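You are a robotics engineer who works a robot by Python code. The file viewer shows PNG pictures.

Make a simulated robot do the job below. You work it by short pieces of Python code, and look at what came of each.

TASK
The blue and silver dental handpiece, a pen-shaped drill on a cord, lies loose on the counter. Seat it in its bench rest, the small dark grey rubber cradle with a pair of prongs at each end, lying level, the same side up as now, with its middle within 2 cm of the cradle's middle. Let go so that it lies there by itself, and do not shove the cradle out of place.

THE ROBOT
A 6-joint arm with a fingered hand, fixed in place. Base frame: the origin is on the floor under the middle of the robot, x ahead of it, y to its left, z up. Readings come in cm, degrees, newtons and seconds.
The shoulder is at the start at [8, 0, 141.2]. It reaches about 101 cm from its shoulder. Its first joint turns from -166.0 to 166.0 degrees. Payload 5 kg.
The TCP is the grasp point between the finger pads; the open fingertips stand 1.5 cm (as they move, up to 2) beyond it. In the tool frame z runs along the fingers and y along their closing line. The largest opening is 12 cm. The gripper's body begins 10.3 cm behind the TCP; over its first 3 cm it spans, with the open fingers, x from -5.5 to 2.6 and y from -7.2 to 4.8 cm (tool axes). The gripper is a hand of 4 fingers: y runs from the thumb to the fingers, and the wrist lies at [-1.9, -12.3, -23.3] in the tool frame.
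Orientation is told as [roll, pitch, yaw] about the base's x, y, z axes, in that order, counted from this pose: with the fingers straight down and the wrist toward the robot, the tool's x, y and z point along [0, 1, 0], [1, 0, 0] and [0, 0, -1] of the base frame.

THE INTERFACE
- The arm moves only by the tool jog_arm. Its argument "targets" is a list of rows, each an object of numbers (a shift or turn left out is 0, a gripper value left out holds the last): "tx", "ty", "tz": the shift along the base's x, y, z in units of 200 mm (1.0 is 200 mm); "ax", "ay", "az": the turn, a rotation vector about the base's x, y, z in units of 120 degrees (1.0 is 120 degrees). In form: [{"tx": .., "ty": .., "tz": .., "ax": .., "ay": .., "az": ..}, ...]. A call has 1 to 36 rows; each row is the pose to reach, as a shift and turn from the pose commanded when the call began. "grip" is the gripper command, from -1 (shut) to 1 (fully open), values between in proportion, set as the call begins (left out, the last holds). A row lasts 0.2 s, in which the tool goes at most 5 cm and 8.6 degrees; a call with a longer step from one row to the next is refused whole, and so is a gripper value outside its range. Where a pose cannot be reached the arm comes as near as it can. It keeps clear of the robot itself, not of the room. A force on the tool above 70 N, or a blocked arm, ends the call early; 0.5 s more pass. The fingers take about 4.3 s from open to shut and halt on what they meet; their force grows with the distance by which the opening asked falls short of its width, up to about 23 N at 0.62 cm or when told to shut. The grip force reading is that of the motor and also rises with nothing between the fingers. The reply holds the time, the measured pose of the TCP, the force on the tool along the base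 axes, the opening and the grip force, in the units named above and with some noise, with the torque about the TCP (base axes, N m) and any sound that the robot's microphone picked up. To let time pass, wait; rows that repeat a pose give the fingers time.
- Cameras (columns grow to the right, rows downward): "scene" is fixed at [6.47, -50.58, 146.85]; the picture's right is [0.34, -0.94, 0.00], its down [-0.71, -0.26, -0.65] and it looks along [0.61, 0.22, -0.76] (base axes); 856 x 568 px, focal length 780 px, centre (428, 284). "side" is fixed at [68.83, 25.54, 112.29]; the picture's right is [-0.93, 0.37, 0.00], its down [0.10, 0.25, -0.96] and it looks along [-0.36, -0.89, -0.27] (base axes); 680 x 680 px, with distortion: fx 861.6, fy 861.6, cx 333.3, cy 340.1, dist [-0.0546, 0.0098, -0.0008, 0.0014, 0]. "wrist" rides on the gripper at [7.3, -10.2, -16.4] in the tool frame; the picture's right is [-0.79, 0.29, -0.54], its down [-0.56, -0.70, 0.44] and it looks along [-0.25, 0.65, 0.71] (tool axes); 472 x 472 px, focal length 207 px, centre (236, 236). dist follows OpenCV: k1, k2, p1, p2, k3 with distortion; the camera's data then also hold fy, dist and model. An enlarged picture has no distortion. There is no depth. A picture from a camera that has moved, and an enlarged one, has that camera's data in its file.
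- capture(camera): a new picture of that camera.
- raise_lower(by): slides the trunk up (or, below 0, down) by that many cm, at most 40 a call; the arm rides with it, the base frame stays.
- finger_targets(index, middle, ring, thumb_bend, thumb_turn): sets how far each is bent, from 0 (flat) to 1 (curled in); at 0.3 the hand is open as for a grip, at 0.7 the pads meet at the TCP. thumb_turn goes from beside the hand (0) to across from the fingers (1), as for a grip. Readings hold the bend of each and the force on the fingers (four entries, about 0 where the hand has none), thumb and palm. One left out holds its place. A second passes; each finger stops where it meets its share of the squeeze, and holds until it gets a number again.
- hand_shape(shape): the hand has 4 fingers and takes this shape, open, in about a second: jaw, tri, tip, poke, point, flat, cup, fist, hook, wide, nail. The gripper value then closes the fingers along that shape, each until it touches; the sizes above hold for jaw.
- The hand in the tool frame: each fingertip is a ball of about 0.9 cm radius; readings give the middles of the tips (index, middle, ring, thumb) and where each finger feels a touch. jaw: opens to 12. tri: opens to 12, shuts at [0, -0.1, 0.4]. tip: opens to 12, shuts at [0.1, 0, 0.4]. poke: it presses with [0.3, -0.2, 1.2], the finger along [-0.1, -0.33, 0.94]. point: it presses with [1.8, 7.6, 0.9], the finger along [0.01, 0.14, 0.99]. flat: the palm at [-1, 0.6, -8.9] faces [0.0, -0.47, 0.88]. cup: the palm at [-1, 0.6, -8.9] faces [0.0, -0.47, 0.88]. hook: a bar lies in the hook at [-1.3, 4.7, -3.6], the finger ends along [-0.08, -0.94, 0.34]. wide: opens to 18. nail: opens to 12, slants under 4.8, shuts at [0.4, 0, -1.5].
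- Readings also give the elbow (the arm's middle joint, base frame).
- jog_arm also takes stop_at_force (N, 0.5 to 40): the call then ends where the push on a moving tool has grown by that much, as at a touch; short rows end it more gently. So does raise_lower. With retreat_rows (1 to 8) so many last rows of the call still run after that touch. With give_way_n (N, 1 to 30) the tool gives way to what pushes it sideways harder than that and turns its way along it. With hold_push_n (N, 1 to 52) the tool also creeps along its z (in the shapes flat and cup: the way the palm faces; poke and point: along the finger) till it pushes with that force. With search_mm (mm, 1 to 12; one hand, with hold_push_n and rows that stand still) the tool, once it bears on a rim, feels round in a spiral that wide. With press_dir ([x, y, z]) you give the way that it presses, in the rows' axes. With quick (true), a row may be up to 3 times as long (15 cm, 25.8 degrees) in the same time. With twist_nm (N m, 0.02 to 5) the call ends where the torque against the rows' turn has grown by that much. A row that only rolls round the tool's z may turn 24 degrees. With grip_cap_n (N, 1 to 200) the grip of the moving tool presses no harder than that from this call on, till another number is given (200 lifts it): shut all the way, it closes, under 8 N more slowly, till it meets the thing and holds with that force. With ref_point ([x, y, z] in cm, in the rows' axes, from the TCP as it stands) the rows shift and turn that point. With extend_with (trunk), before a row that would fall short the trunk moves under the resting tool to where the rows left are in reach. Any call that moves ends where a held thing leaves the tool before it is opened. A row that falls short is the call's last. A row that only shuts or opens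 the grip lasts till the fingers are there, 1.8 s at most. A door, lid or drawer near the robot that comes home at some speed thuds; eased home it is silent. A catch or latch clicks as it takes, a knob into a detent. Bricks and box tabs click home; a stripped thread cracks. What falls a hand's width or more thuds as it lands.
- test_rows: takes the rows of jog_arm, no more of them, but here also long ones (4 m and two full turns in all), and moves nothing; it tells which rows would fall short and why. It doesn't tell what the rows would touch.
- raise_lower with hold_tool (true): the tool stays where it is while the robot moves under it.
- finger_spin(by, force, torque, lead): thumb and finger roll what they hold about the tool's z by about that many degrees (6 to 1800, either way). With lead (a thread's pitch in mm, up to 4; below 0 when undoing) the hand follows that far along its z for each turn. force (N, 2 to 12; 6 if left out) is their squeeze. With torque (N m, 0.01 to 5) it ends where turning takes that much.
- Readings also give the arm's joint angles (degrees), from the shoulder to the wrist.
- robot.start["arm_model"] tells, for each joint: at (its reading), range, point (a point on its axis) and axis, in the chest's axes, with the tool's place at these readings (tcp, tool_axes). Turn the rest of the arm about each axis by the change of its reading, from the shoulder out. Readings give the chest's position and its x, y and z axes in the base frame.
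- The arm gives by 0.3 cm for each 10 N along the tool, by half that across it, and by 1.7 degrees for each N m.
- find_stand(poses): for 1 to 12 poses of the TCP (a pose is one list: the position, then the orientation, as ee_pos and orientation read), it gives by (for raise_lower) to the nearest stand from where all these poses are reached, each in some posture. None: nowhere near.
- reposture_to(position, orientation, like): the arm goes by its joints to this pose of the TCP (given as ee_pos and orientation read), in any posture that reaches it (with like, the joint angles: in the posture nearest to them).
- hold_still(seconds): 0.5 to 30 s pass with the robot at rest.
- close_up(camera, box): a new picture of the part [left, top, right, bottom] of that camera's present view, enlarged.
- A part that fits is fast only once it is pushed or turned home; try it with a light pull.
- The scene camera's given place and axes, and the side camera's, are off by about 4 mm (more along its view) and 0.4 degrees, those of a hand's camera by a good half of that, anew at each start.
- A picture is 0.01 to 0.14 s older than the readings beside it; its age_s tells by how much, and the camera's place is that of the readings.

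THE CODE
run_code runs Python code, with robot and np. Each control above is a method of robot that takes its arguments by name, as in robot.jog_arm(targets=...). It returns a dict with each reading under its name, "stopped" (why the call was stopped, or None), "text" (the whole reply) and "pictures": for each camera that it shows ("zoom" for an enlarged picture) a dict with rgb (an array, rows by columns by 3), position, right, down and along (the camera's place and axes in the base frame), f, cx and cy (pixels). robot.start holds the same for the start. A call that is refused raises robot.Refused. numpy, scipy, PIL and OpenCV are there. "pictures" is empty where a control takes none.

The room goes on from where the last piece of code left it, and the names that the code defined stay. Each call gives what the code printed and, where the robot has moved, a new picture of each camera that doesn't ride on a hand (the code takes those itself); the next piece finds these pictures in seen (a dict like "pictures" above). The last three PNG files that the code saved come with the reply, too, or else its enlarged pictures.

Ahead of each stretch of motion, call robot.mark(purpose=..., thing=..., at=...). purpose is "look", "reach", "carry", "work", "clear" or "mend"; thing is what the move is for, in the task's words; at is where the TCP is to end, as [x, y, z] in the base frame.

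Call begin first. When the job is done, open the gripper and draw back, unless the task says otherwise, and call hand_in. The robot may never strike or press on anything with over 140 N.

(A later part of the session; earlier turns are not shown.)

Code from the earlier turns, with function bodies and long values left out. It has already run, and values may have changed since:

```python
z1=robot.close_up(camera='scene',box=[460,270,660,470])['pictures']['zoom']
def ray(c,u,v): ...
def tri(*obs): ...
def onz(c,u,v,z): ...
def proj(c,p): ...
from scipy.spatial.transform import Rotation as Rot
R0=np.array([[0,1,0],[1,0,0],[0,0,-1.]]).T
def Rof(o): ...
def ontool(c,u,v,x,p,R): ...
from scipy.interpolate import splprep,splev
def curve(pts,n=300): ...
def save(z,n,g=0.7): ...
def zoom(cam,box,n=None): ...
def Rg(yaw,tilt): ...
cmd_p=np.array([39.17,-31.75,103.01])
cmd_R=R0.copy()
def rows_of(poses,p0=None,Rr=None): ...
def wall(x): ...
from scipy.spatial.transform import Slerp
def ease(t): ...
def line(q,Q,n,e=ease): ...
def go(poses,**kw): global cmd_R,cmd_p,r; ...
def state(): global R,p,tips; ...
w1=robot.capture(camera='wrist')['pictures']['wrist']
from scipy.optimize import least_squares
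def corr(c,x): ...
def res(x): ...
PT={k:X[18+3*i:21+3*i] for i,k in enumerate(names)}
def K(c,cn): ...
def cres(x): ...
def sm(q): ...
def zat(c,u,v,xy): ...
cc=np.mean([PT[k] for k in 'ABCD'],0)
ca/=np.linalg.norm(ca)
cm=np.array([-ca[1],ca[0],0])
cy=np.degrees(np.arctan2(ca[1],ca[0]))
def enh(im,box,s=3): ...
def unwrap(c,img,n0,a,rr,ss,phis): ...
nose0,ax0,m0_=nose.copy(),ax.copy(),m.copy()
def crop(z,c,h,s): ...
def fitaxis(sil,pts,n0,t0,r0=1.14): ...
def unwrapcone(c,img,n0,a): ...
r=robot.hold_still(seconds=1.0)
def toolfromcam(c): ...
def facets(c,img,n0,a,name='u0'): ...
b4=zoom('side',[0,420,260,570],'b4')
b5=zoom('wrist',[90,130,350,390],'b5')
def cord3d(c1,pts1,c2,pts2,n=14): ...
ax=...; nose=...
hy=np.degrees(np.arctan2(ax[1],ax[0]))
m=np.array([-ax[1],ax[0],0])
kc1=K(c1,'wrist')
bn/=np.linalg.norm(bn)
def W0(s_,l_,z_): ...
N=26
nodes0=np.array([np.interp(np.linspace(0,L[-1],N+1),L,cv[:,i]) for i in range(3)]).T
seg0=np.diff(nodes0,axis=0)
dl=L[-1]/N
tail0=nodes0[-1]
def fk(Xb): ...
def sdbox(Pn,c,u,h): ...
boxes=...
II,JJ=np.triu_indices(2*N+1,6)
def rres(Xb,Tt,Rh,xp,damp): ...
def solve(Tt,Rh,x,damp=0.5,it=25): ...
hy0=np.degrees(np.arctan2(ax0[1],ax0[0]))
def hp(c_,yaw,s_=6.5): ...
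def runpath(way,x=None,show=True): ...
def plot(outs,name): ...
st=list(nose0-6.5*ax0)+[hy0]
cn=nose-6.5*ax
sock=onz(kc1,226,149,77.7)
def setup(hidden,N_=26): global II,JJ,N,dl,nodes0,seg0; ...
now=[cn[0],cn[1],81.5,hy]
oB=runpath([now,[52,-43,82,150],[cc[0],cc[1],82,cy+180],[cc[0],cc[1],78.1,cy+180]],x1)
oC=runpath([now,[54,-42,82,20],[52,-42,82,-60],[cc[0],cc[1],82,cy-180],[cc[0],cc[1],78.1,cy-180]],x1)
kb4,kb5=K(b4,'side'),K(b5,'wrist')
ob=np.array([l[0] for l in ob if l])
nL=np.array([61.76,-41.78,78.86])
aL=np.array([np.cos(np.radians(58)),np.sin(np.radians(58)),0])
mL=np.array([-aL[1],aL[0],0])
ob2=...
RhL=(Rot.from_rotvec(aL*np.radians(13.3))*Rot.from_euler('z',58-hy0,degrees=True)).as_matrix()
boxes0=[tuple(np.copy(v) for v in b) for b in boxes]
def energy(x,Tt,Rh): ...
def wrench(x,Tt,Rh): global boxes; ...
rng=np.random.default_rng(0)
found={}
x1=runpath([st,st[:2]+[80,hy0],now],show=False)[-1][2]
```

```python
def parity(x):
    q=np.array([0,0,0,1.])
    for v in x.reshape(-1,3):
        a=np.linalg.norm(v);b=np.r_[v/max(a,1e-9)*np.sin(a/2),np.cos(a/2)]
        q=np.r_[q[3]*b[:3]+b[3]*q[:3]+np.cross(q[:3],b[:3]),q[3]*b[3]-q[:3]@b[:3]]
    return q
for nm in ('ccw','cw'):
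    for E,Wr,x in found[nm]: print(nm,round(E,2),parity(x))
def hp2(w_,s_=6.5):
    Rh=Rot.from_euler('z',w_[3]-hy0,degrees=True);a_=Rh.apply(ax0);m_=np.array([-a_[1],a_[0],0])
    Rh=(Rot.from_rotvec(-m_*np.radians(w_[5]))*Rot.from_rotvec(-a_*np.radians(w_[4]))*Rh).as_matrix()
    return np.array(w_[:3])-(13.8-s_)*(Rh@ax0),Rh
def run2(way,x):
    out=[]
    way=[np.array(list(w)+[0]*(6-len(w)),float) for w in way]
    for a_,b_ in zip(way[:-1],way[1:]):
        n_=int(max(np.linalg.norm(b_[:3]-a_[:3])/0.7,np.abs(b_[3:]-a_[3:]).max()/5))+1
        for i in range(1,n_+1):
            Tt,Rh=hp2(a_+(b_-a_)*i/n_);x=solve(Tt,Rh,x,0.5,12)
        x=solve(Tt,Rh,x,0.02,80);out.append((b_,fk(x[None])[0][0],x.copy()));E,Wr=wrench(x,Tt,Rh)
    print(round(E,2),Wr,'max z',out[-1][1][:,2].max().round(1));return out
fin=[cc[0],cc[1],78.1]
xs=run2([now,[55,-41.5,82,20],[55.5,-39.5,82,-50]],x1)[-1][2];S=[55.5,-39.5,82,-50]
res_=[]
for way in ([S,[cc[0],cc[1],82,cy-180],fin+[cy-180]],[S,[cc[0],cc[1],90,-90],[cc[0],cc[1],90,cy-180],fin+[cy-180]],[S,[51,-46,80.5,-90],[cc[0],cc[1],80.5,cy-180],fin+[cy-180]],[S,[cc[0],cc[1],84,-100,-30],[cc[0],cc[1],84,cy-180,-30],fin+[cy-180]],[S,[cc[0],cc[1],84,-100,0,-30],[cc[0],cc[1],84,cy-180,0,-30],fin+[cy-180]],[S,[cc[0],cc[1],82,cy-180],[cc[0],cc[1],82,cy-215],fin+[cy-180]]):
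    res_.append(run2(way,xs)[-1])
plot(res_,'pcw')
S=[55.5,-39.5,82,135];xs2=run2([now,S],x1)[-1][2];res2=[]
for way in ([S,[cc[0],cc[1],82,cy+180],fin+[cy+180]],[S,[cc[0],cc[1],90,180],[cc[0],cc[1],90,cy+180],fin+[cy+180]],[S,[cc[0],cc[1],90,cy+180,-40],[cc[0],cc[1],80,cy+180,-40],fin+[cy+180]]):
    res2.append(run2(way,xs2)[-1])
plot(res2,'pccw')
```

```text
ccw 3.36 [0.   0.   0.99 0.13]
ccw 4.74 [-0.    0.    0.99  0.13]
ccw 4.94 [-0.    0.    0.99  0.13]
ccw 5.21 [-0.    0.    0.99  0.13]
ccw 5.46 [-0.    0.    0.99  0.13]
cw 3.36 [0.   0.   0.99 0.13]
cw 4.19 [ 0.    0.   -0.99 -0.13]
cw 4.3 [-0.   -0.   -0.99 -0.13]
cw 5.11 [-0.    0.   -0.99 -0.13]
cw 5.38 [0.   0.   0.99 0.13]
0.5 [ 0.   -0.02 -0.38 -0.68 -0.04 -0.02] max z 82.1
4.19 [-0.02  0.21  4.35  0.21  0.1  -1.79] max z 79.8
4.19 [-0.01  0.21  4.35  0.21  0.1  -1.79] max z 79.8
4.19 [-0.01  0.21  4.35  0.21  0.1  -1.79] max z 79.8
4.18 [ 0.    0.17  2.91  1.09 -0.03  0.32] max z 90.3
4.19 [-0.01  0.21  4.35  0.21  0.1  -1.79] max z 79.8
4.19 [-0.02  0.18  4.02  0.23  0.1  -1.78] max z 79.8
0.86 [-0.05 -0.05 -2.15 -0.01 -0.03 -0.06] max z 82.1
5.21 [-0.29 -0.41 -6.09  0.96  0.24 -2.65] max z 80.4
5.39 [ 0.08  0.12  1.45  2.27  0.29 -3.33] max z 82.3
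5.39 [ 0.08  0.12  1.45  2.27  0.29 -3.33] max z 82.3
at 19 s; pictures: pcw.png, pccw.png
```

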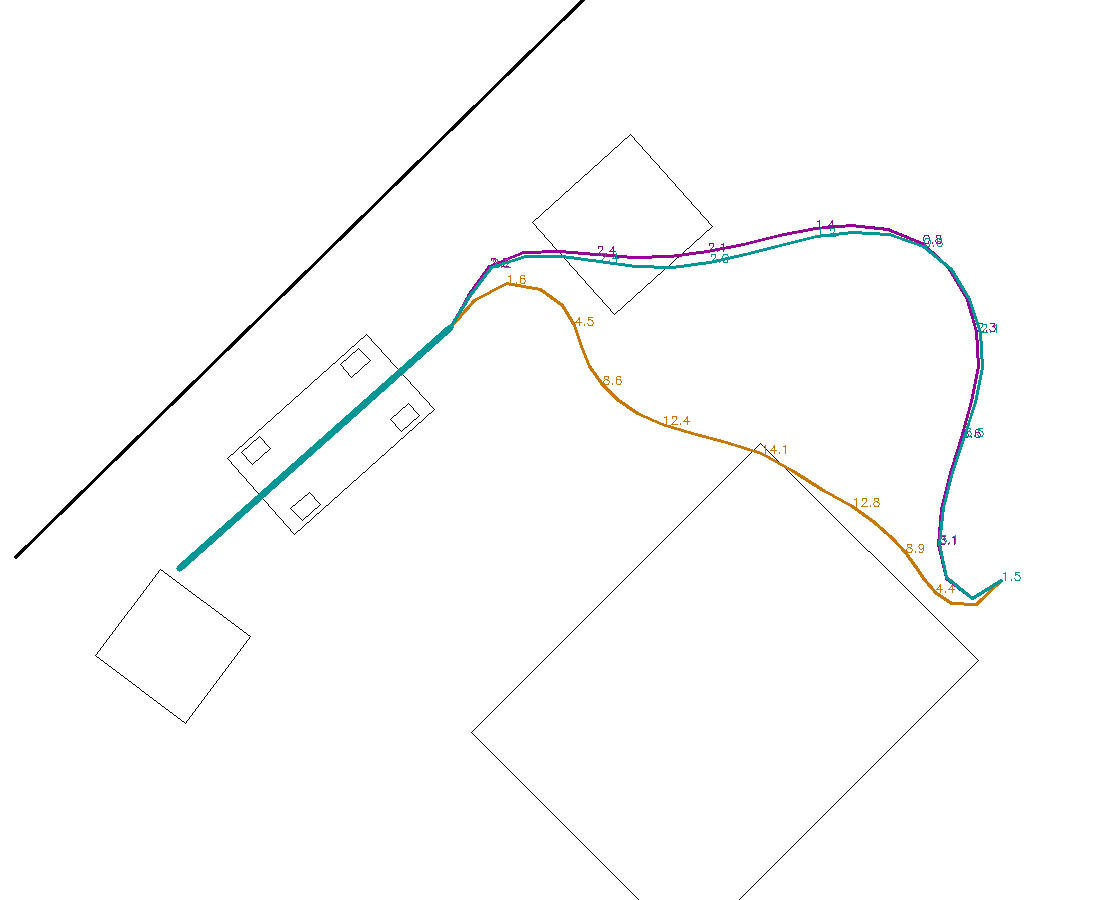

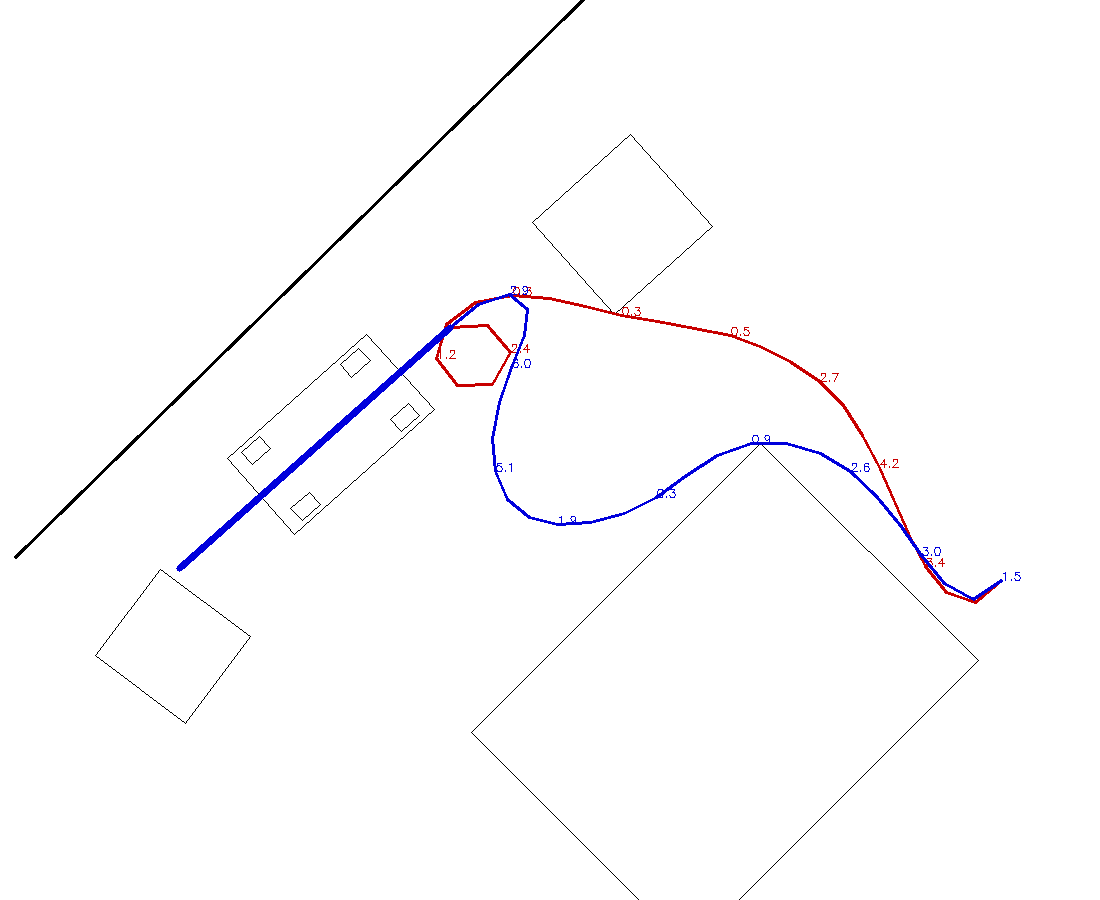

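```python
def ori(Q): return [float(v) for v in Rot.from_matrix(Q@R0.T).as_euler('xyz',degrees=True)]
def pose(q,Q): return [float(v) for v in q]+ori(Q)
G1=nose-8.1*ax;Sd=cc+8.6*ca-0.3*cm;Sd[2]=77.8
poses=[pose(G1+[0,0,0.45],Rg(hy-90,0)),pose(G1+[0,0,5],Rg(hy-90,0)),pose([53,-44,82],Rg(-48,0)),pose(Sd+[0,0,5],Rg(-135,0)),pose(Sd,Rg(-135,0)),pose(Sd+[0,0,5],Rg(-45,0)),pose(Sd+[0,0,5],Rg(45,0)),pose(Sd,Rg(45,0)),pose([cc[0],cc[1],85],Rg(-48,0)),pose([cc[0],cc[1],78.5],Rg(-58,0))]
print(robot.find_stand(poses=poses)['text'])
for q in poses: print(np.array(q),robot.find_stand(poses=[q])['text'])
print(robot.test_rows(targets=rows_of([(q[:3],Rof(q[3:])) for q in poses]))['text'])
AM=robot.start['arm_model']
def armfk(q,h=141.24):
    T=np.eye(4)
    for i in range(7):
        if i==2: continue
        Rj=Rot.from_rotvec(np.array(AM['axis'][i])*np.radians(q[i]-AM['at'][i])).as_matrix();pt=np.array(AM['point'][i]);M=np.eye(4);M[:3,:3]=Rj;M[:3,3]=pt-Rj@pt;T=T@M
    return T[:3,:3]@np.array(AM['tcp'])+T[:3,3]+[-0.04,0,h],T[:3,:3]@np.array(AM['tool_axes']).T
def armik(pp,Q,q0,h):
    def f(q):
        a,b=armfk(q,h);return np.r_[a-pp,20*Rot.from_matrix(b@Q.T).as_rotvec(),1e-4*(q-q0)]
    s_=least_squares(f,q0);return s_.x,np.linalg.norm(s_.fun[:6])
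for dz in (0,-6,-10,-15,-20):
    q=np.array(r['joint angles'],float);prev=(cmd_p,cmd_R);print('trunk',dz)
    for ps_ in poses:
        sl=Slerp([0,1],Rot.from_matrix([prev[1],Rof(ps_[3:])]))
        for t in (0.25,0.5,0.75,1): q,e=armik(prev[0]+(np.array(ps_[:3])-prev[0])*t,sl(t).as_matrix(),q,141.24+dz)
        prev=(np.array(ps_[:3]),Rof(ps_[3:]));print('  ',q.round(0),round(e,2))
```

```text
by: -10.0
[ 54.42 -45.47  78.23   0.     0.   -10.59] by: -20.0
[ 54.42 -45.47  82.78   0.     0.   -10.59] by: -20.0
[ 53. -44.  82.   0.   0. -48.] by: -10.0
[  55.65  -38.25   82.8     0.      0.   -135.  ] by: -10.0
[  55.65  -38.25   77.8     0.      0.   -135.  ] by: -10.0
[ 55.65 -38.25  82.8    0.     0.   -45.  ] by: 0.0
[ 55.65 -38.25  82.8    0.     0.    45.  ] by: -20.0
[ 55.65 -38.25  77.8    0.     0.    45.  ] by: -20.0
[ 49.02 -43.74  85.     0.     0.   -48.  ] by: 0.0
[ 49.02 -43.74  78.5    0.     0.   -58.  ] by: -10.0
every row is in reach
fingertips at the last pose, as now bent (base frame): [[52.5, -47.4, 77.9], [47.9, -44.1, 84.1], [45.9, -44.8, 85.0], [51.2, -44.1, 79.4]]
trunk 0
   [ 53.  28.   0.  58.  28. -61. -51.] 0.0
   [ 53.  28.  -0.  67.  26. -68. -46.] 0.0
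   [ 46.  18.  -0.  81.  -2. -62.   3.] 0.0
   [ 27.  38.   0.  50. -35. -99. 106.] 0.0
   [ 27.  41.  -0.  34. -35. -89. 113.] 0.0
   [ 39.  16.  -0.  86.  -4. -65.   6.] 0.0
   [ 50.  41.   0.  44.  37. -89. -97.] 0.0
   [  50.   47.   -0.   24.   38.  -78. -106.] 0.0
   [ 49.  14.  -0.  91.   1. -69.  -1.] 0.0
   [ 46.  14.  -0.  81.  -8. -59.  14.] 0.0
trunk -6
   [ 53.  28.  -0.  70.  26. -70. -45.] 0.0
   [ 53.  28.   0.  76.  25. -77. -42.] 0.0
   [ 46.  19.   0.  89.  -1. -72.   2.] 0.0
   [  27.   37.    0.   61.  -37. -107.   99.] 0.0
   [  27.   38.    0.   52.  -36. -100.  105.] 0.0
   [ 39.  17.   0.  94.  -3. -74.   5.] 0.0
   [ 50.  39.   0.  57.  37. -98. -90.] 0.0
   [ 50.  40.  -0.  47.  37. -91. -96.] 0.0
   [ 49.  17.  -0.  99.   1. -78.  -1.] 0.0
   [ 46.  14.  -0.  91.  -8. -69.  12.] 0.0
trunk -10
   [ 53.  28.  -0.  76.  25. -76. -42.] 0.0
   [ 53.  29.  -0.  81.  24. -82. -40.] 0.0
   [ 46.  21.  -0.  94.  -1. -78.   2.] 0.0
   [  27.   38.    0.   67.  -38. -112.   95.] 0.0
   [  27.   37.    0.   59.  -37. -106.  100.] 0.0
   [ 39.  19.   0.  99.  -3. -80.   5.] 0.0
   [  50.   40.    0.   63.   38. -103.  -86.] 0.0
   [ 50.  39.   0.  55.  37. -97. -91.] 0.0
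   [ 49.  19.   0. 103.   1. -84.  -1.] 0.0
   [ 46.  15.   0.  96.  -7. -75.  11.] 0.0
trunk -15
   [ 53.  30.   0.  82.  24. -83. -39.] 0.0
   [ 53.  32.   0.  86.  24. -89. -37.] 0.0
   [ 46.  23.   0.  99.  -1. -85.   2.] 0.0
   [  27.   39.    0.   72.  -40. -118.   90.] 0.0
   [  27.   38.    0.   67.  -38. -112.   95.] 0.0
   [ 39.  22.   0. 103.  -3. -88.   5.] 0.0
   [  50.   41.    0.   69.   39. -109.  -82.] 0.0
   [  50.   40.    0.   63.   38. -103.  -86.] 0.0
   [ 49.  22.   0. 107.   1. -92.  -1.] 0.0
   [ 46.  18.   0. 102.  -7. -83.  10.] 0.0
trunk -20
   [ 53.  32.  -0.  87.  24. -89. -36.] 0.0
   [ 53.  35.  -0.  90.  24. -95. -34.] 0.0
   [ 46.  27.  -0. 102.  -1. -92.   2.] 0.0
   [  27.   42.    0.   76.  -43. -123.   85.] 0.0
   [  27.   39.    0.   72.  -40. -118.   90.] 0.0
   [ 39.  25.   0. 107.  -3. -95.   4.] 0.0
   [  50.   43.    0.   73.   41. -114.  -77.] 0.0
   [  50.   41.    0.   69.   39. -109.  -82.] 0.0
   [ 49.  26.   0. 110.   1. -99.  -1.] 0.0
   [ 46.  21.   0. 106.  -7. -90.   9.] 0.0
at 19 s; pictures: scene, side
```

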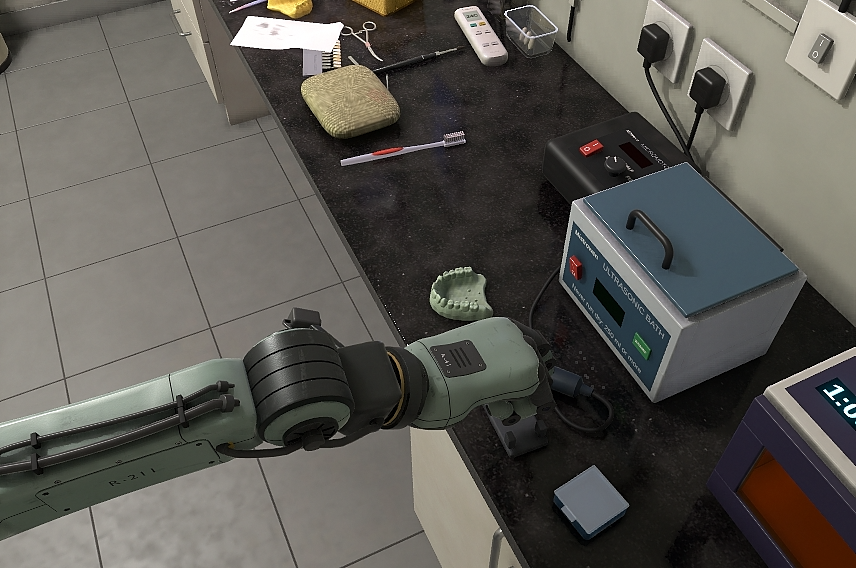

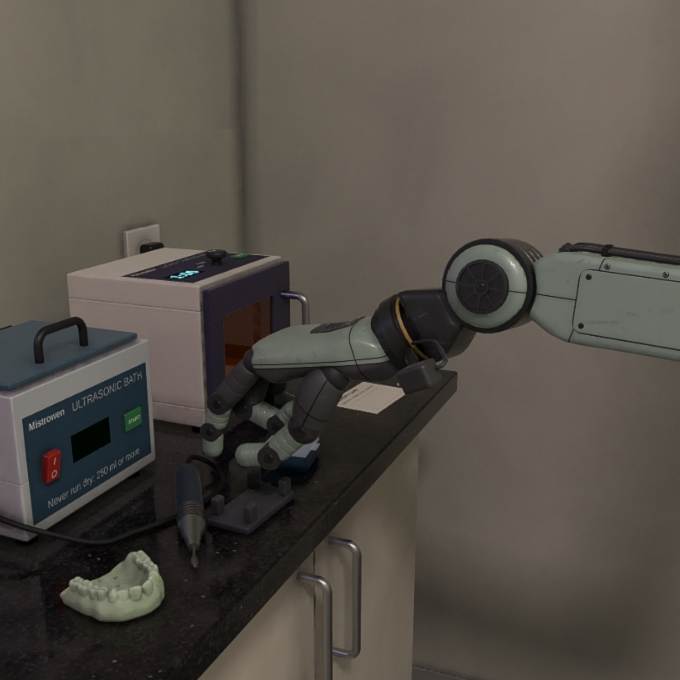

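```python
def frame(a):
    mm=np.cross([0,0,1],a);mm/=np.linalg.norm(mm);return np.array([a,-mm,np.cross(a,-mm)]).T
Q=frame(ax);G1=nose-8.4*ax;g=G1-Q@np.array([0,-0.05,0.47]);print(g,ori(Q))
robot.mark(purpose='mend',thing='dental handpiece',at=[float(v) for v in g])
r=robot.hand_shape(shape='tri');print(r['text'])
pre=g+[0,0,3.0];n=14;sl=Slerp([0,1],Rot.from_matrix([cmd_R,Q]));path=[]
def bez(P0,P1,P2,P3,t): return (1-t)**3*P0+3*(1-t)**2*t*P1+3*(1-t)*t*t*P2+t**3*P3
for i in range(1,n+1):
    t=0.3*i/n+0.7*ease(i/n);path.append((bez(cmd_p,cmd_p+[0.5,0,2.5],pre+[0,0,2.5],pre,t),sl(min(1,t*1.3)).as_matrix()))
go(path,grip=-0.47);state()
for w in tips: print(sm(w))
a2=zoom('side',[110,410,280,580],'a2')
w5=zoom('wrist',[100,190,320,410],'w5')
print(toolfromcam(w5)[0])
for w in tips: print(proj(K(a2,'side'),w),proj(K(w5,'wrist'),w))
```

```text
[ 54.42 -45.73  78.27] [-5.113813282376865, 0.0, -10.586888869675402]
t: 20.2
ee_pos: [47.74, -43.11, 80.66]
orientation: [-0.2, -20.1, -45.4]
ft_force: [-0.5, 0.2, 0.0]
torque: [-0.01, 0.0, -0.02]
finger_gap: 10.97
grasp_force: 0.0
shape: tri
bend: [0.31, 0.35, 0.95, 0.33, 0.97]
finger forces: [0.0, 0.0, 0.1, 0.0, 0.1, 0.0]
fingertips: [[1.14, 6.83, 0.45], [-1.15, 6.12, 0.49], [-3.3, -0.75, -6.46], [0.16, -6.61, 0.26]]
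joint angles: [51.0, 1.9, 0.0, 90.9, 7.7, -36.1, -9.4]
elbow: [11.44, -4.09, 100.37]
trunk travel left (down, up): [-69.1, 14.9]
chest position: [-0.05, 0.01, 141.24]
chest axes: [[1.0, 0.0, 0.0], [0.0, 1.0, 0.0], [0.0, 0.0, 1.0]]
t: 23.5
ee_pos: [54.47, -45.75, 81.22]
orientation: [-5.0, 0.2, -10.4]
ft_force: [0.7, 0.9, -0.2]
torque: [0.0, -0.01, -0.01]
finger_gap: 3.25
grasp_force: 0.1
shape: tri
bend: [0.59, 0.6, 0.95, 0.59, 1.0]
finger forces: [0.0, 0.1, 0.0, 0.0, 0.1, 0.0]
fingertips: [[1.12, 2.48, 0.54], [-1.15, 2.51, 0.46], [-3.3, -0.75, -6.46], [0.08, -2.64, 0.25]]
joint angles: [51.6, 25.9, 0.0, 67.9, 22.5, -63.6, -47.4]
elbow: [21.42, -16.41, 106.23]
joints allow a turn about the tool's z of: [120.0, -50.0]
trunk travel left (down, up): [-69.1, 14.9]
chest position: [-0.05, 0.01, 141.24]
chest axes: [[1.0, 0.0, 0.0], [0.0, 1.0, 0.0001], [0.0, -0.0001, 1.0]]
stopped: None cmd [ 54.42 -45.73  81.27]
[ 7.55 -2.56 80.58]
[ 9.82 -2.6  80.85]
[11.99  0.62 87.95]
[ 8.61  2.53 80.97]
[ 54.65 -45.55  81.46]
[195.91 254.46] [276.88 146.2 ]
[193.33 202.82] [313.4  168.97]
[ 320.43 -122.69] [446.58 209.04]
[424.34 201.47] [262.4  249.87]
at 24 s; pictures: scene, side, a2.png, w5.png
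```

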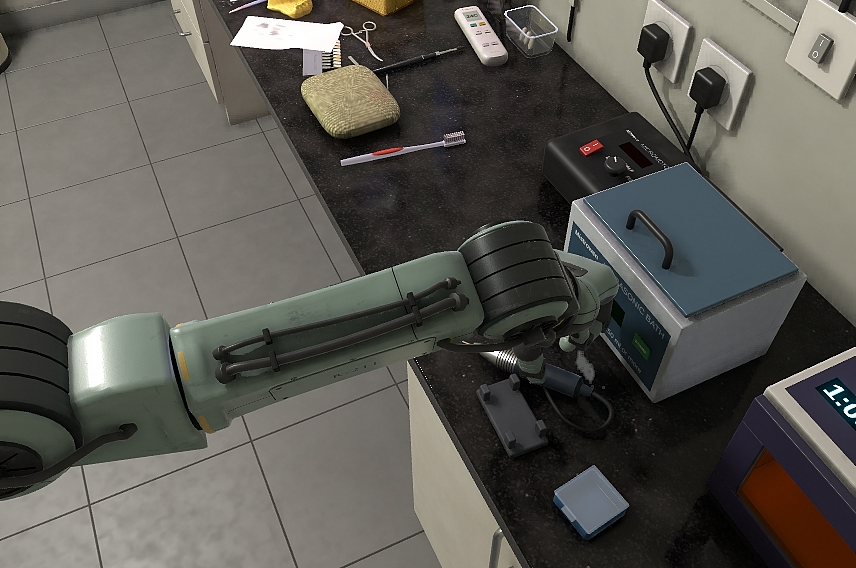

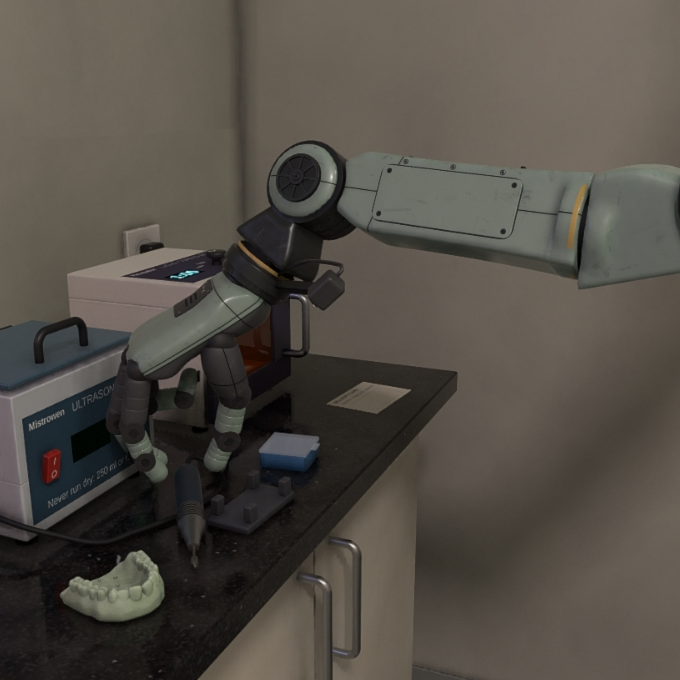

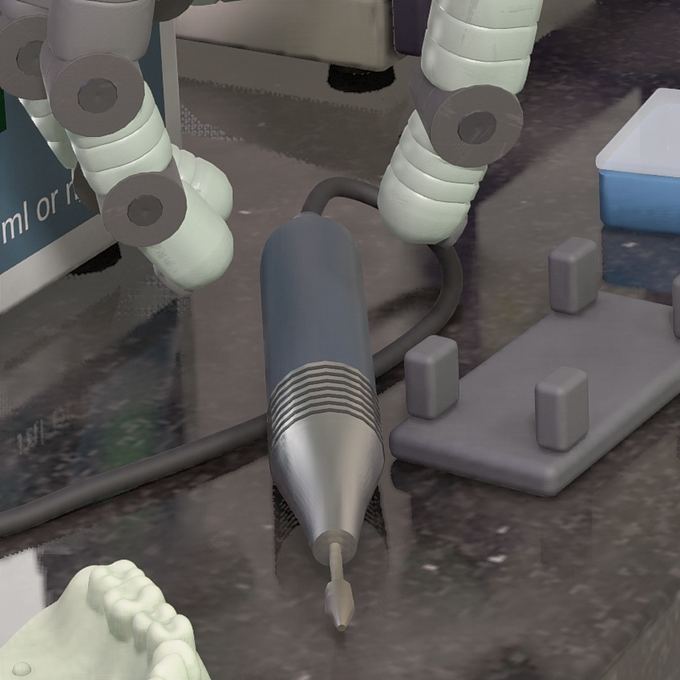

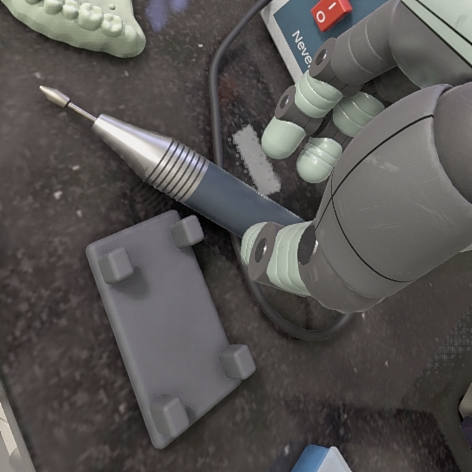

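```python
go(line(g+0.03*m,Q,6),stop_at_force=5);state()
for w in tips: print(sm(w))
assert r['stopped'] is None and max(r['finger forces'])<1
go([(cmd_p,cmd_R)]*3,grip=-1,grip_cap_n=20);state()
for w in tips: print(sm(w))
a2=zoom('side',[110,410,280,580],'a2')
w5=zoom('wrist',[100,190,320,410],'w5')
```

```text
t: 25.4
ee_pos: [54.51, -45.66, 78.16]
orientation: [-5.0, 0.1, -10.5]
ft_force: [-0.1, -0.1, -0.7]
torque: [0.0, 0.01, 0.0]
finger_gap: 3.25
grasp_force: 0.0
shape: tri
bend: [0.59, 0.6, 0.95, 0.59, 1.0]
finger forces: [0.0, 0.0, 0.0, 0.0, 0.0, 0.1]
fingertips: [[1.12, 2.48, 0.54], [-1.15, 2.51, 0.46], [-3.3, -0.75, -6.46], [0.08, -2.64, 0.25]]
joint angles: [51.5, 26.3, 0.0, 62.3, 23.6, -58.8, -49.7]
elbow: [21.41, -16.81, 106.7]
joints allow a turn about the tool's z of: [120.0, -40.0]
trunk travel left (down, up): [-69.1, 14.9]
chest position: [-0.05, 0.01, 141.24]
chest axes: [[1.0, 0.0, 0.0], [0.0, 1.0, 0.0001], [0.0, -0.0001, 1.0]]
stopped: None cmd [ 54.39 -45.72  78.27]
[ 7.18 -2.59 77.52]
[ 9.45 -2.62 77.8 ]
[11.62  0.61 84.88]
[ 8.23  2.51 77.91]
t: 27.3
ee_pos: [54.5, -45.68, 78.13]
orientation: [-5.0, 0.1, -10.5]
ft_force: [-0.4, -0.3, -0.4]
mean force: [-0.04, 0.19, 0.26]
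torque: [-0.03, -0.01, -0.02]
finger_gap: 1.83
grasp_force: 19.7
shape: tri
bend: [0.64, 0.64, 1.0, 0.63, 1.0]
finger forces: [9.2, 10.5, 0.1, 0.0, 19.8, 0.0]
fingertips: [[1.15, 1.79, 0.45], [-1.08, 1.61, 0.51], [-3.42, -0.79, -7.51], [0.03, -2.05, 0.25]]
touch: [[1.13, 1.03, 0.48], [-1.13, 1.0, 0.48], -, [-0.08, -1.33, 0.29]]
joint angles: [51.6, 26.3, 0.0, 62.2, 23.6, -58.7, -49.8]
elbow: [21.41, -16.81, 106.7]
joints allow a turn about the tool's z of: [120.0, -40.0]
trunk travel left (down, up): [-69.1, 14.9]
chest position: [-0.05, -0.0, 141.24]
chest axes: [[1.0, 0.0, 0.0], [0.0, 1.0, 0.0001], [0.0, -0.0001, 1.0]]
stopped: None cmd [ 54.39 -45.72  78.27]
[ 7.17 -1.9  77.58]
[ 9.4  -1.72 77.71]
[11.76  0.65 85.91]
[ 8.3   1.93 77.88]
at 27 s; pictures: scene, side, a2.png, w5.png
```

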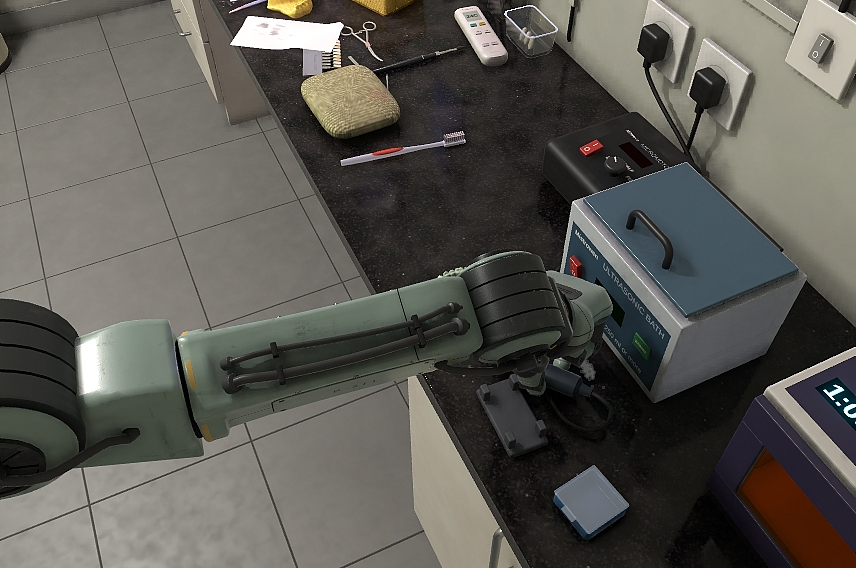

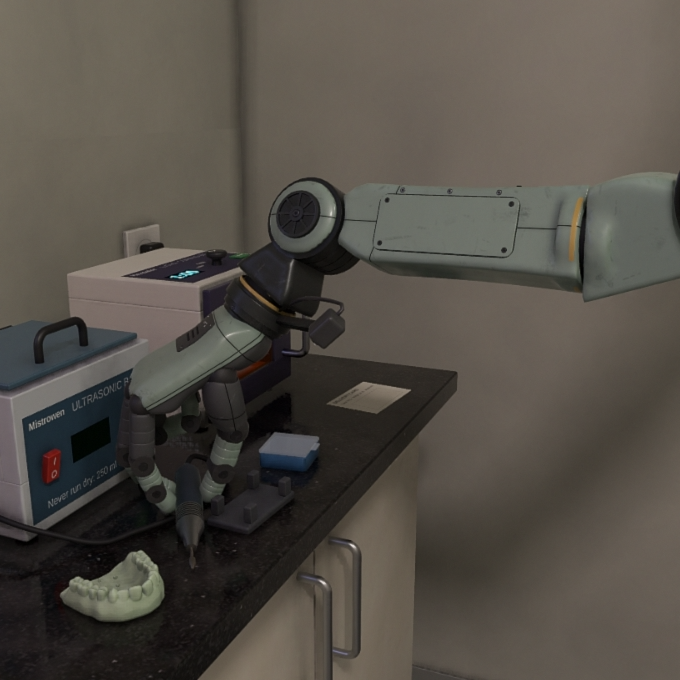

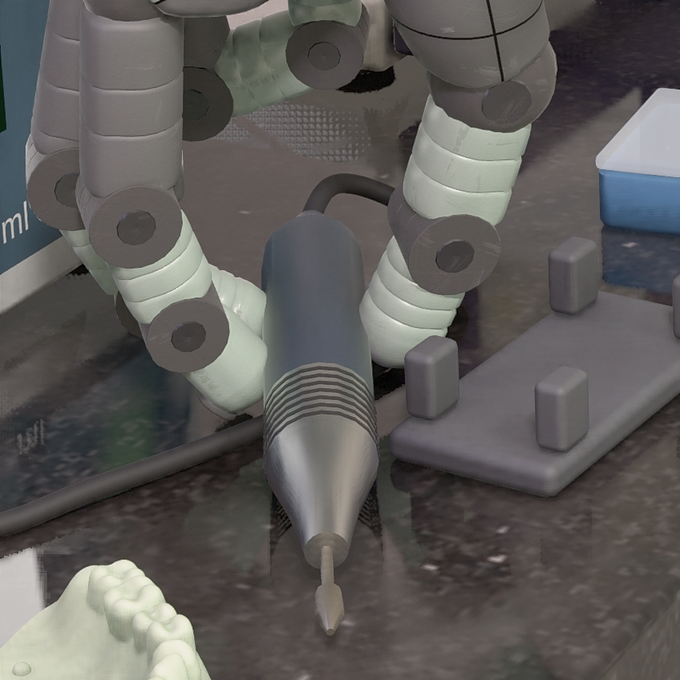

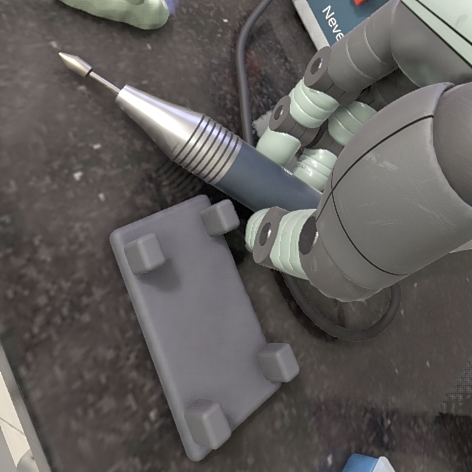

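```python
Gg=nose-8.3*ax;oT=cmd_R.T@(Gg-cmd_p)
Sd=cc+8.5*ca+0.9*cm;Sd[2]=77.33
n=30;path=[];way=[]
for i in range(1,n+1):
    t=i/n;u=np.clip((t-0.1)/0.9,0,1);u=0.45*u+0.55*ease(u)
    a=ease(np.clip((t-0.08)/0.72,0,1))
    c_=Gg+(Sd-Gg)*a;c_[2]=Gg[2]+(82.8-Gg[2])*ease(min(1,t/0.27))-1.8*ease(np.clip((t-0.78)/0.22,0,1))
    yaw=(hy-90)+(-141-(hy-90))*u;Qi=Rof([-5.11*(1-ease(min(1,t/0.3))),0,yaw])
    path.append((c_-Qi@oT,Qi));tipb=c_+11.05*Qi[:,0]
    way.append(list(c_+1.8*Qi[:,0])+[yaw+90])
    assert sdbox(tipb,*boxes[0])>2
o_=run2([now]+way[5::3],x1)
for b_,Pn,_ in o_:
    cv_=curve(Pn,200);print(b_[:4],'cord gap to cast %.1f, prongs %.1f'%(sdbox(cv_,*boxes[3]).min(),min(sdbox(cv_,*b).min() for b in boxes[4:])))
t=robot.test_rows(targets=rows_of(path))['text'];print(t);assert t.startswith('every row')
robot.mark(purpose='carry',thing='dental handpiece',at=[float(v) for v in Sd+[0,0,0.45]])
go(path+[path[-1]]*2);state()
a2=zoom('side',[0,400,310,640],'a2')
w5=robot.capture(camera='wrist')['pictures']['wrist'];save(w5,'w5')
```

```text
0.48 [ 0.   -0.02 -0.37 -0.62 -0.03 -0.21] max z 81.1
[ 55.02 -43.35  81.92  70.43] cord gap to cast 4.1, prongs 2.3
[ 55.44 -42.31  82.8   57.32] cord gap to cast 3.6, prongs 2.1
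[ 55.9  -41.04  82.8   41.26] cord gap to cast 2.7, prongs 2.5
[ 56.28 -39.8   82.8   23.42] cord gap to cast 1.9, prongs 3.0
[ 56.5  -38.82  82.8    4.99] cord gap to cast 1.2, prongs 4.5
[ 56.51 -38.25  82.8  -12.84] cord gap to cast 1.2, prongs 5.5
[ 56.35 -38.29  82.76 -28.91] cord gap to cast 1.1, prongs 6.7
[ 56.11 -38.62  81.78 -42.02] cord gap to cast 0.2, prongs 7.0
[ 55.91 -38.82  81.   -51.  ] cord gap to cast 0.2, prongs 7.2
every row is in reach
fingertips at the last pose, as now bent (base frame): [[54.1, -39.4, 81.0], [52.8, -37.6, 81.0], [53.2, -34.4, 89.0], [56.4, -36.2, 81.2]]
t: 33.9
ee_pos: [54.74, -37.37, 81.44]
orientation: [0.1, 0.3, -140.9]
ft_force: [0.0, -0.6, -0.9]
mean force: [0.29, 0.17, -1.78]
torque: [0.01, 0.0, 0.03]
finger_gap: 1.83
grasp_force: 19.8
shape: tri
bend: [0.64, 0.64, 1.0, 0.63, 1.0]
finger forces: [8.6, 10.6, 0.0, 0.0, 19.3, 0.1]
fingertips: [[1.26, 1.61, 0.56], [-1.08, 1.61, 0.51], [-3.27, -0.5, -7.8], [0.03, -2.05, 0.25]]
touch: [[1.3, 1.09, 0.47], [-1.14, 1.15, 0.47], -, [0.1, -1.31, 0.27]]
joint angles: [27.2, 38.2, 0.0, 46.9, -33.8, -99.8, 112.1]
elbow: [33.21, -12.77, 111.66]
joints allow a turn about the tool's z of: [10.0, -200.0]
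trunk travel left (down, up): [-69.1, 14.9]
chest position: [-0.03, -0.0, 141.24]
chest axes: [[1.0, 0.0, -0.0002], [0.0, 1.0, 0.0002], [0.0002, -0.0002, 1.0]]
stopped: None cmd [ 54.7  -37.35  81.47]
at 34 s; pictures: scene, side, a2.png, w5.png
```

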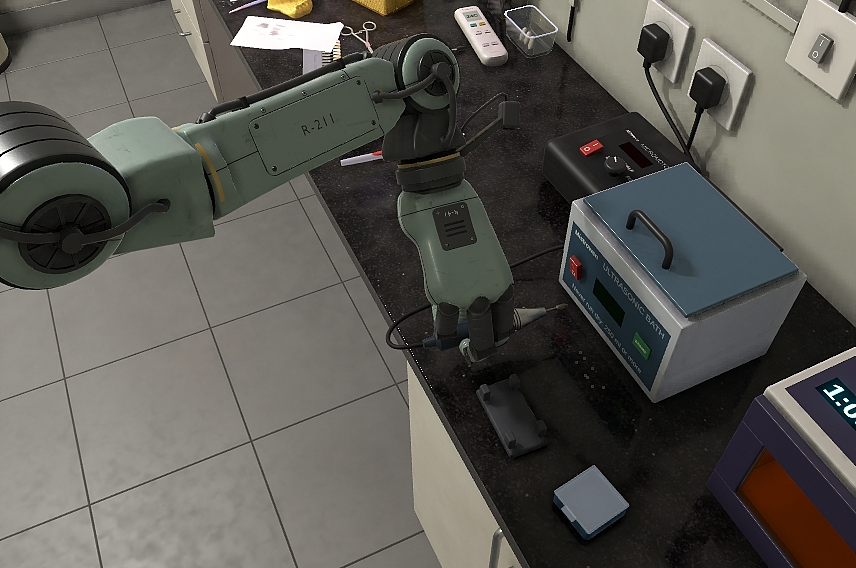

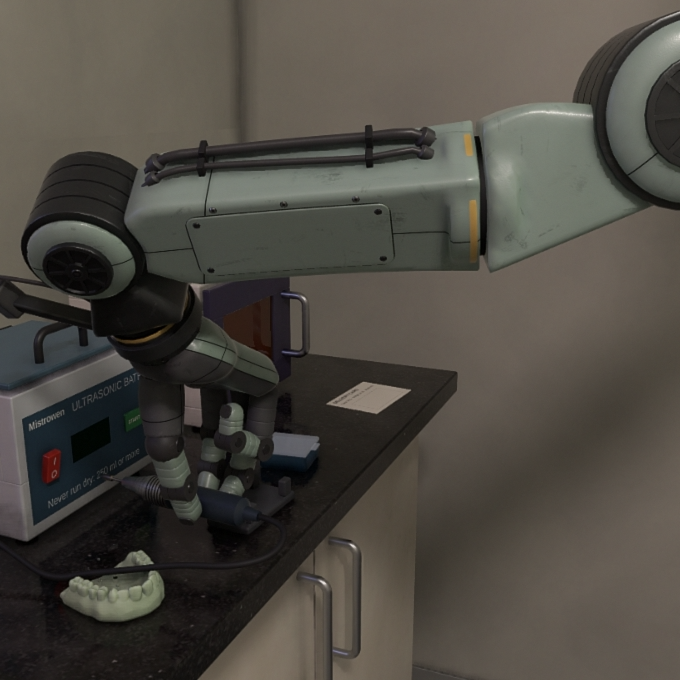

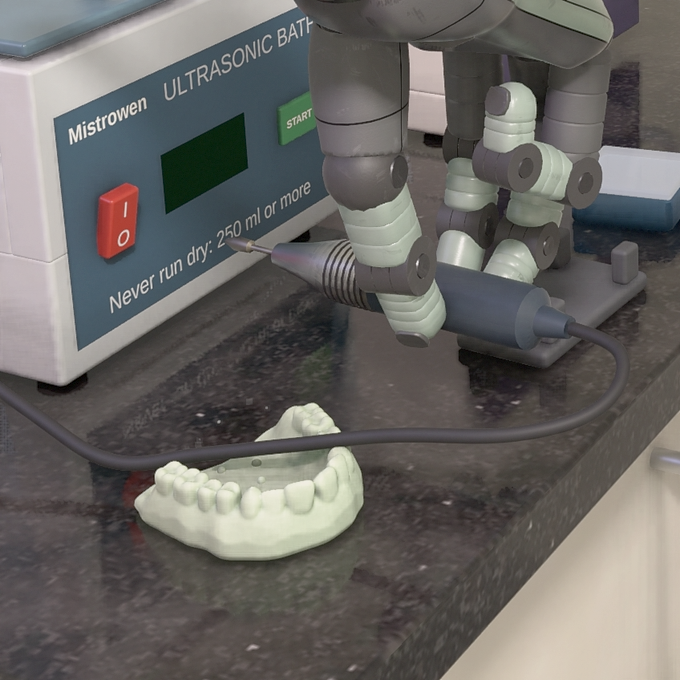

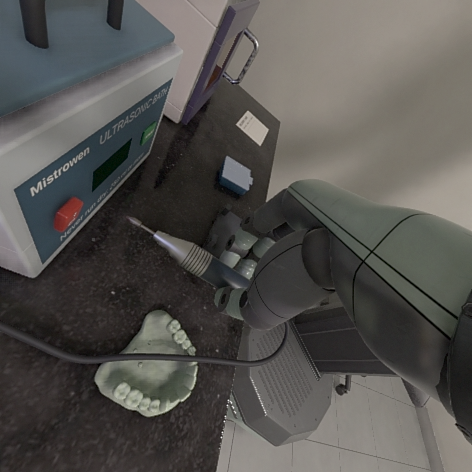

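```python
b1=zoom('side',[95,410,295,610],'b1')
b2=zoom('wrist',[80,200,300,420],'b2')
b3=zoom('scene',[375,260,585,400],'b3')
kb1,kb2,kb3=K(b1,'side'),K(b2,'wrist'),K(b3,'scene')
for k_ in 'ABCD': print(k_,proj(kb1,PT[k_]),proj(kb2,PT[k_]),proj(kb3,PT[k_]))
```

```text
A [418.21 295.59] [287.16  82.46] [565.28 476.92]
B [527.53 320.24] [335.11 112.21] [446.93 518.75]
C [539.09 209.57] [317.48  13.94] [674.69 667.94]
D [644.09 231.71] [358.67  42.64] [549.74 713.21]
at 34 s; pictures: b1.png, b2.png, b3.png
```

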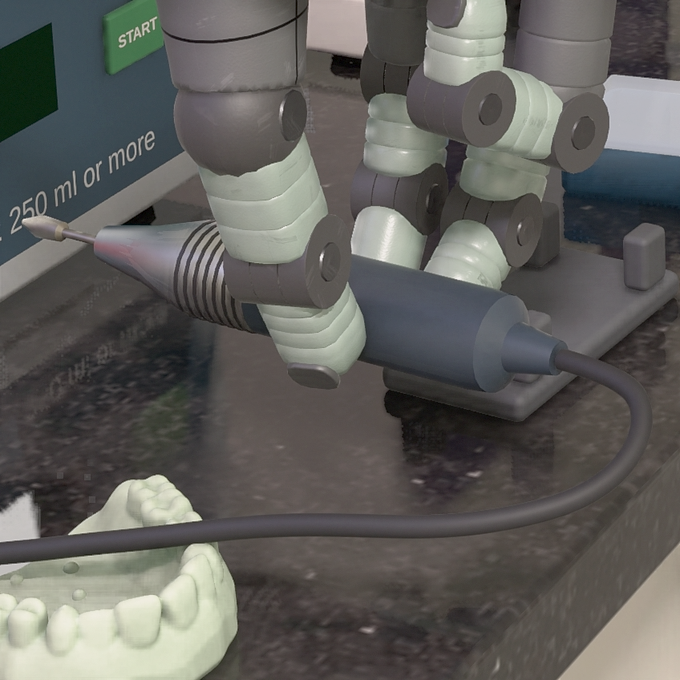

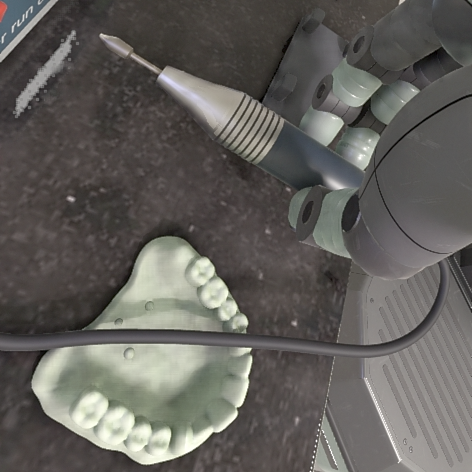

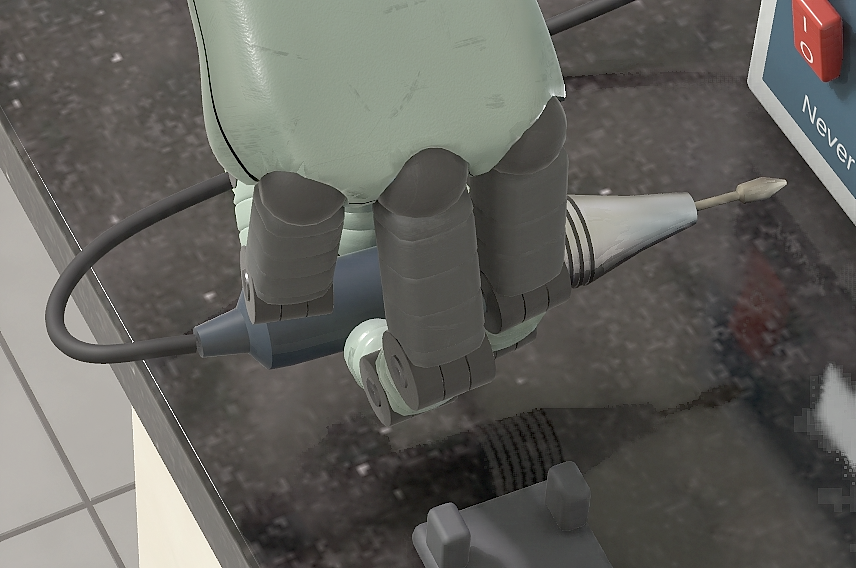

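```python
n_,e=tri((kb1,100,241),(kb3,692,206));t_,e2=tri((kb1,558,357),(kb3,199,341));print(n_,e,t_,e2)
nose,ax=fitaxis([(kb1,(400,265)),(kb1,(500,292)),(kb1,(380,364)),(kb1,(470,388))],[(kb1,(24,222),-2.75),(kb1,(100,241),0),(kb1,(558,357),13.8),(kb2,(100,36),-2.75),(kb2,(163,75),0),(kb3,(199,341),13.8),(kb3,(786,182),-2.75),(kb3,(692,206),0)],n_,t_)
hy=np.degrees(np.arctan2(ax[1],ax[0]));m=np.array([-ax[1],ax[0],0])
facets(kb1,b1['rgb'],nose,ax)
def cr(q): return np.array([(q-cc)@ca,(q-cc)@cm,q[2]])
print('grip',cr(nose-8.3*ax),'s6.5',cr(nose-6.5*ax))
for uv,z_ in [((150,241),76.7),((170,236),76.7),((190,245),76.7),((212,262),78.0),((228,290),78.0),((247,320),78),((252,360),78),((200,270),78.3)]:
    q=onz(kb2,*uv,z_);print('cast',q,cr(q),sm(q))
for uv in [(238,130),(200,143),(150,143),(100,133),(65,100)]:
    q=onz(K(z1,'scene'),*uv,76.3);print('cast base',q,cr(q),sm(q))
for uv in [(0,105),(255,560)]: print('edge',cr(onz(kb3,*uv,76.18)))
for k_ in 'AB': print(k_,sm(PT[k_]+0.55*ca))
for l in cord3d(kb2,[(0,343),(60,340),(130,337),(200,339),(280,344),(350,350),(405,340),(435,310),(445,275)],kb1,[(0,550),(100,542),(200,533),(300,525),(400,525),(500,517),(580,495),(628,455),(640,410),(610,374)]): print([sm(q) for q in l])
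```

```text
[ 60.26 -44.1   80.83] [0.05550271777408175, 0.055502717774078336] [ 51.49 -33.32  81.08] [0.009939880619519224, 0.00993988061950094]
fit res [ 0.04 -0.01  0.04  0.03  0.1  -0.04  0.21  0.    0.03  0.02 -0.2  -0.1
 -0.28 -0.11 -0.1  -0.   -0.11 -0.02 -0.11  0.02] nose [ 60.1  -43.99  80.87] yaw -51.27758425974035 pitch -0.8798185663729559
facet corner at -6.9 mod 18, amp 19.7
grip [ 8.54  0.73 81.  ] s6.5 [ 8.44 -1.06 80.97]
cast [ 61.37 -38.03  76.7 ] [13.02 -3.93 76.7 ] [ 3.8   4.72 76.7 ]
cast [ 60.52 -37.88  76.7 ] [12.49 -3.26 76.7 ] [ 4.44  4.15 76.7 ]
cast [ 59.85 -37.15  76.7 ] [12.47 -2.27 76.7 ] [ 5.43  4.08 76.7 ]
cast [ 59.67 -36.09  78.  ] [13.04 -1.36 78.  ] [ 6.39  4.61 78.  ]
cast [ 59.46 -34.76  78.  ] [13.77 -0.22 78.  ] [ 7.57  5.28 78.  ]
cast [ 59.16 -33.31  78.  ] [14.51  1.05 78.  ] [ 8.88  5.95 78.  ]
cast [ 59.56 -31.89  78.  ] [15.75  1.85 78.  ] [ 9.74  7.15 78.  ]
cast [ 60.35 -36.03  78.3 ] [13.59 -1.77 78.3 ] [ 6.02  5.18 78.3 ]
cast base [ 61.2  -38.22  76.3 ] [12.77 -3.97 76.3 ] [ 3.75  4.47 76.3 ]
cast base [ 60.06 -36.97  76.3 ] [12.74 -2.27 76.3 ] [ 5.44  4.36 76.3 ]
cast base [ 59.39 -35.08  76.3 ] [13.5  -0.42 76.3 ] [ 7.33  5.02 76.3 ]
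cast base [ 59.2  -33.02  76.3 ] [14.73  1.24 76.3 ] [ 9.05  6.16 76.3 ]
cast base [ 60.35 -31.11  76.3 ] [16.86  1.91 76.3 ] [ 9.82  8.25 76.3 ]
edge [22.28  7.09 76.18]
edge [ 5.04  6.11 76.18]
A [ 5.6  -4.82 78.43]
B [ 8.95 -5.02 78.45]
[]
[]
[]
[array([ 4.33,  8.42, 77.73])]
[array([ 5.51,  7.95, 77.94])]
[array([ 6.78,  7.5 , 78.19])]
[array([ 8.12,  7.04, 78.47])]
[array([ 9.51,  6.59, 78.79])]
[array([10.99,  6.16, 79.11])]
[array([12.61,  5.67, 79.33])]
[array([14.36,  4.99, 79.54])]
[array([15.95,  3.92, 79.79])]
[array([16.86,  2.36, 80.2 ])]
[array([16.53,  0.85, 80.98])]
at 34 s; pictures: u0.png
```

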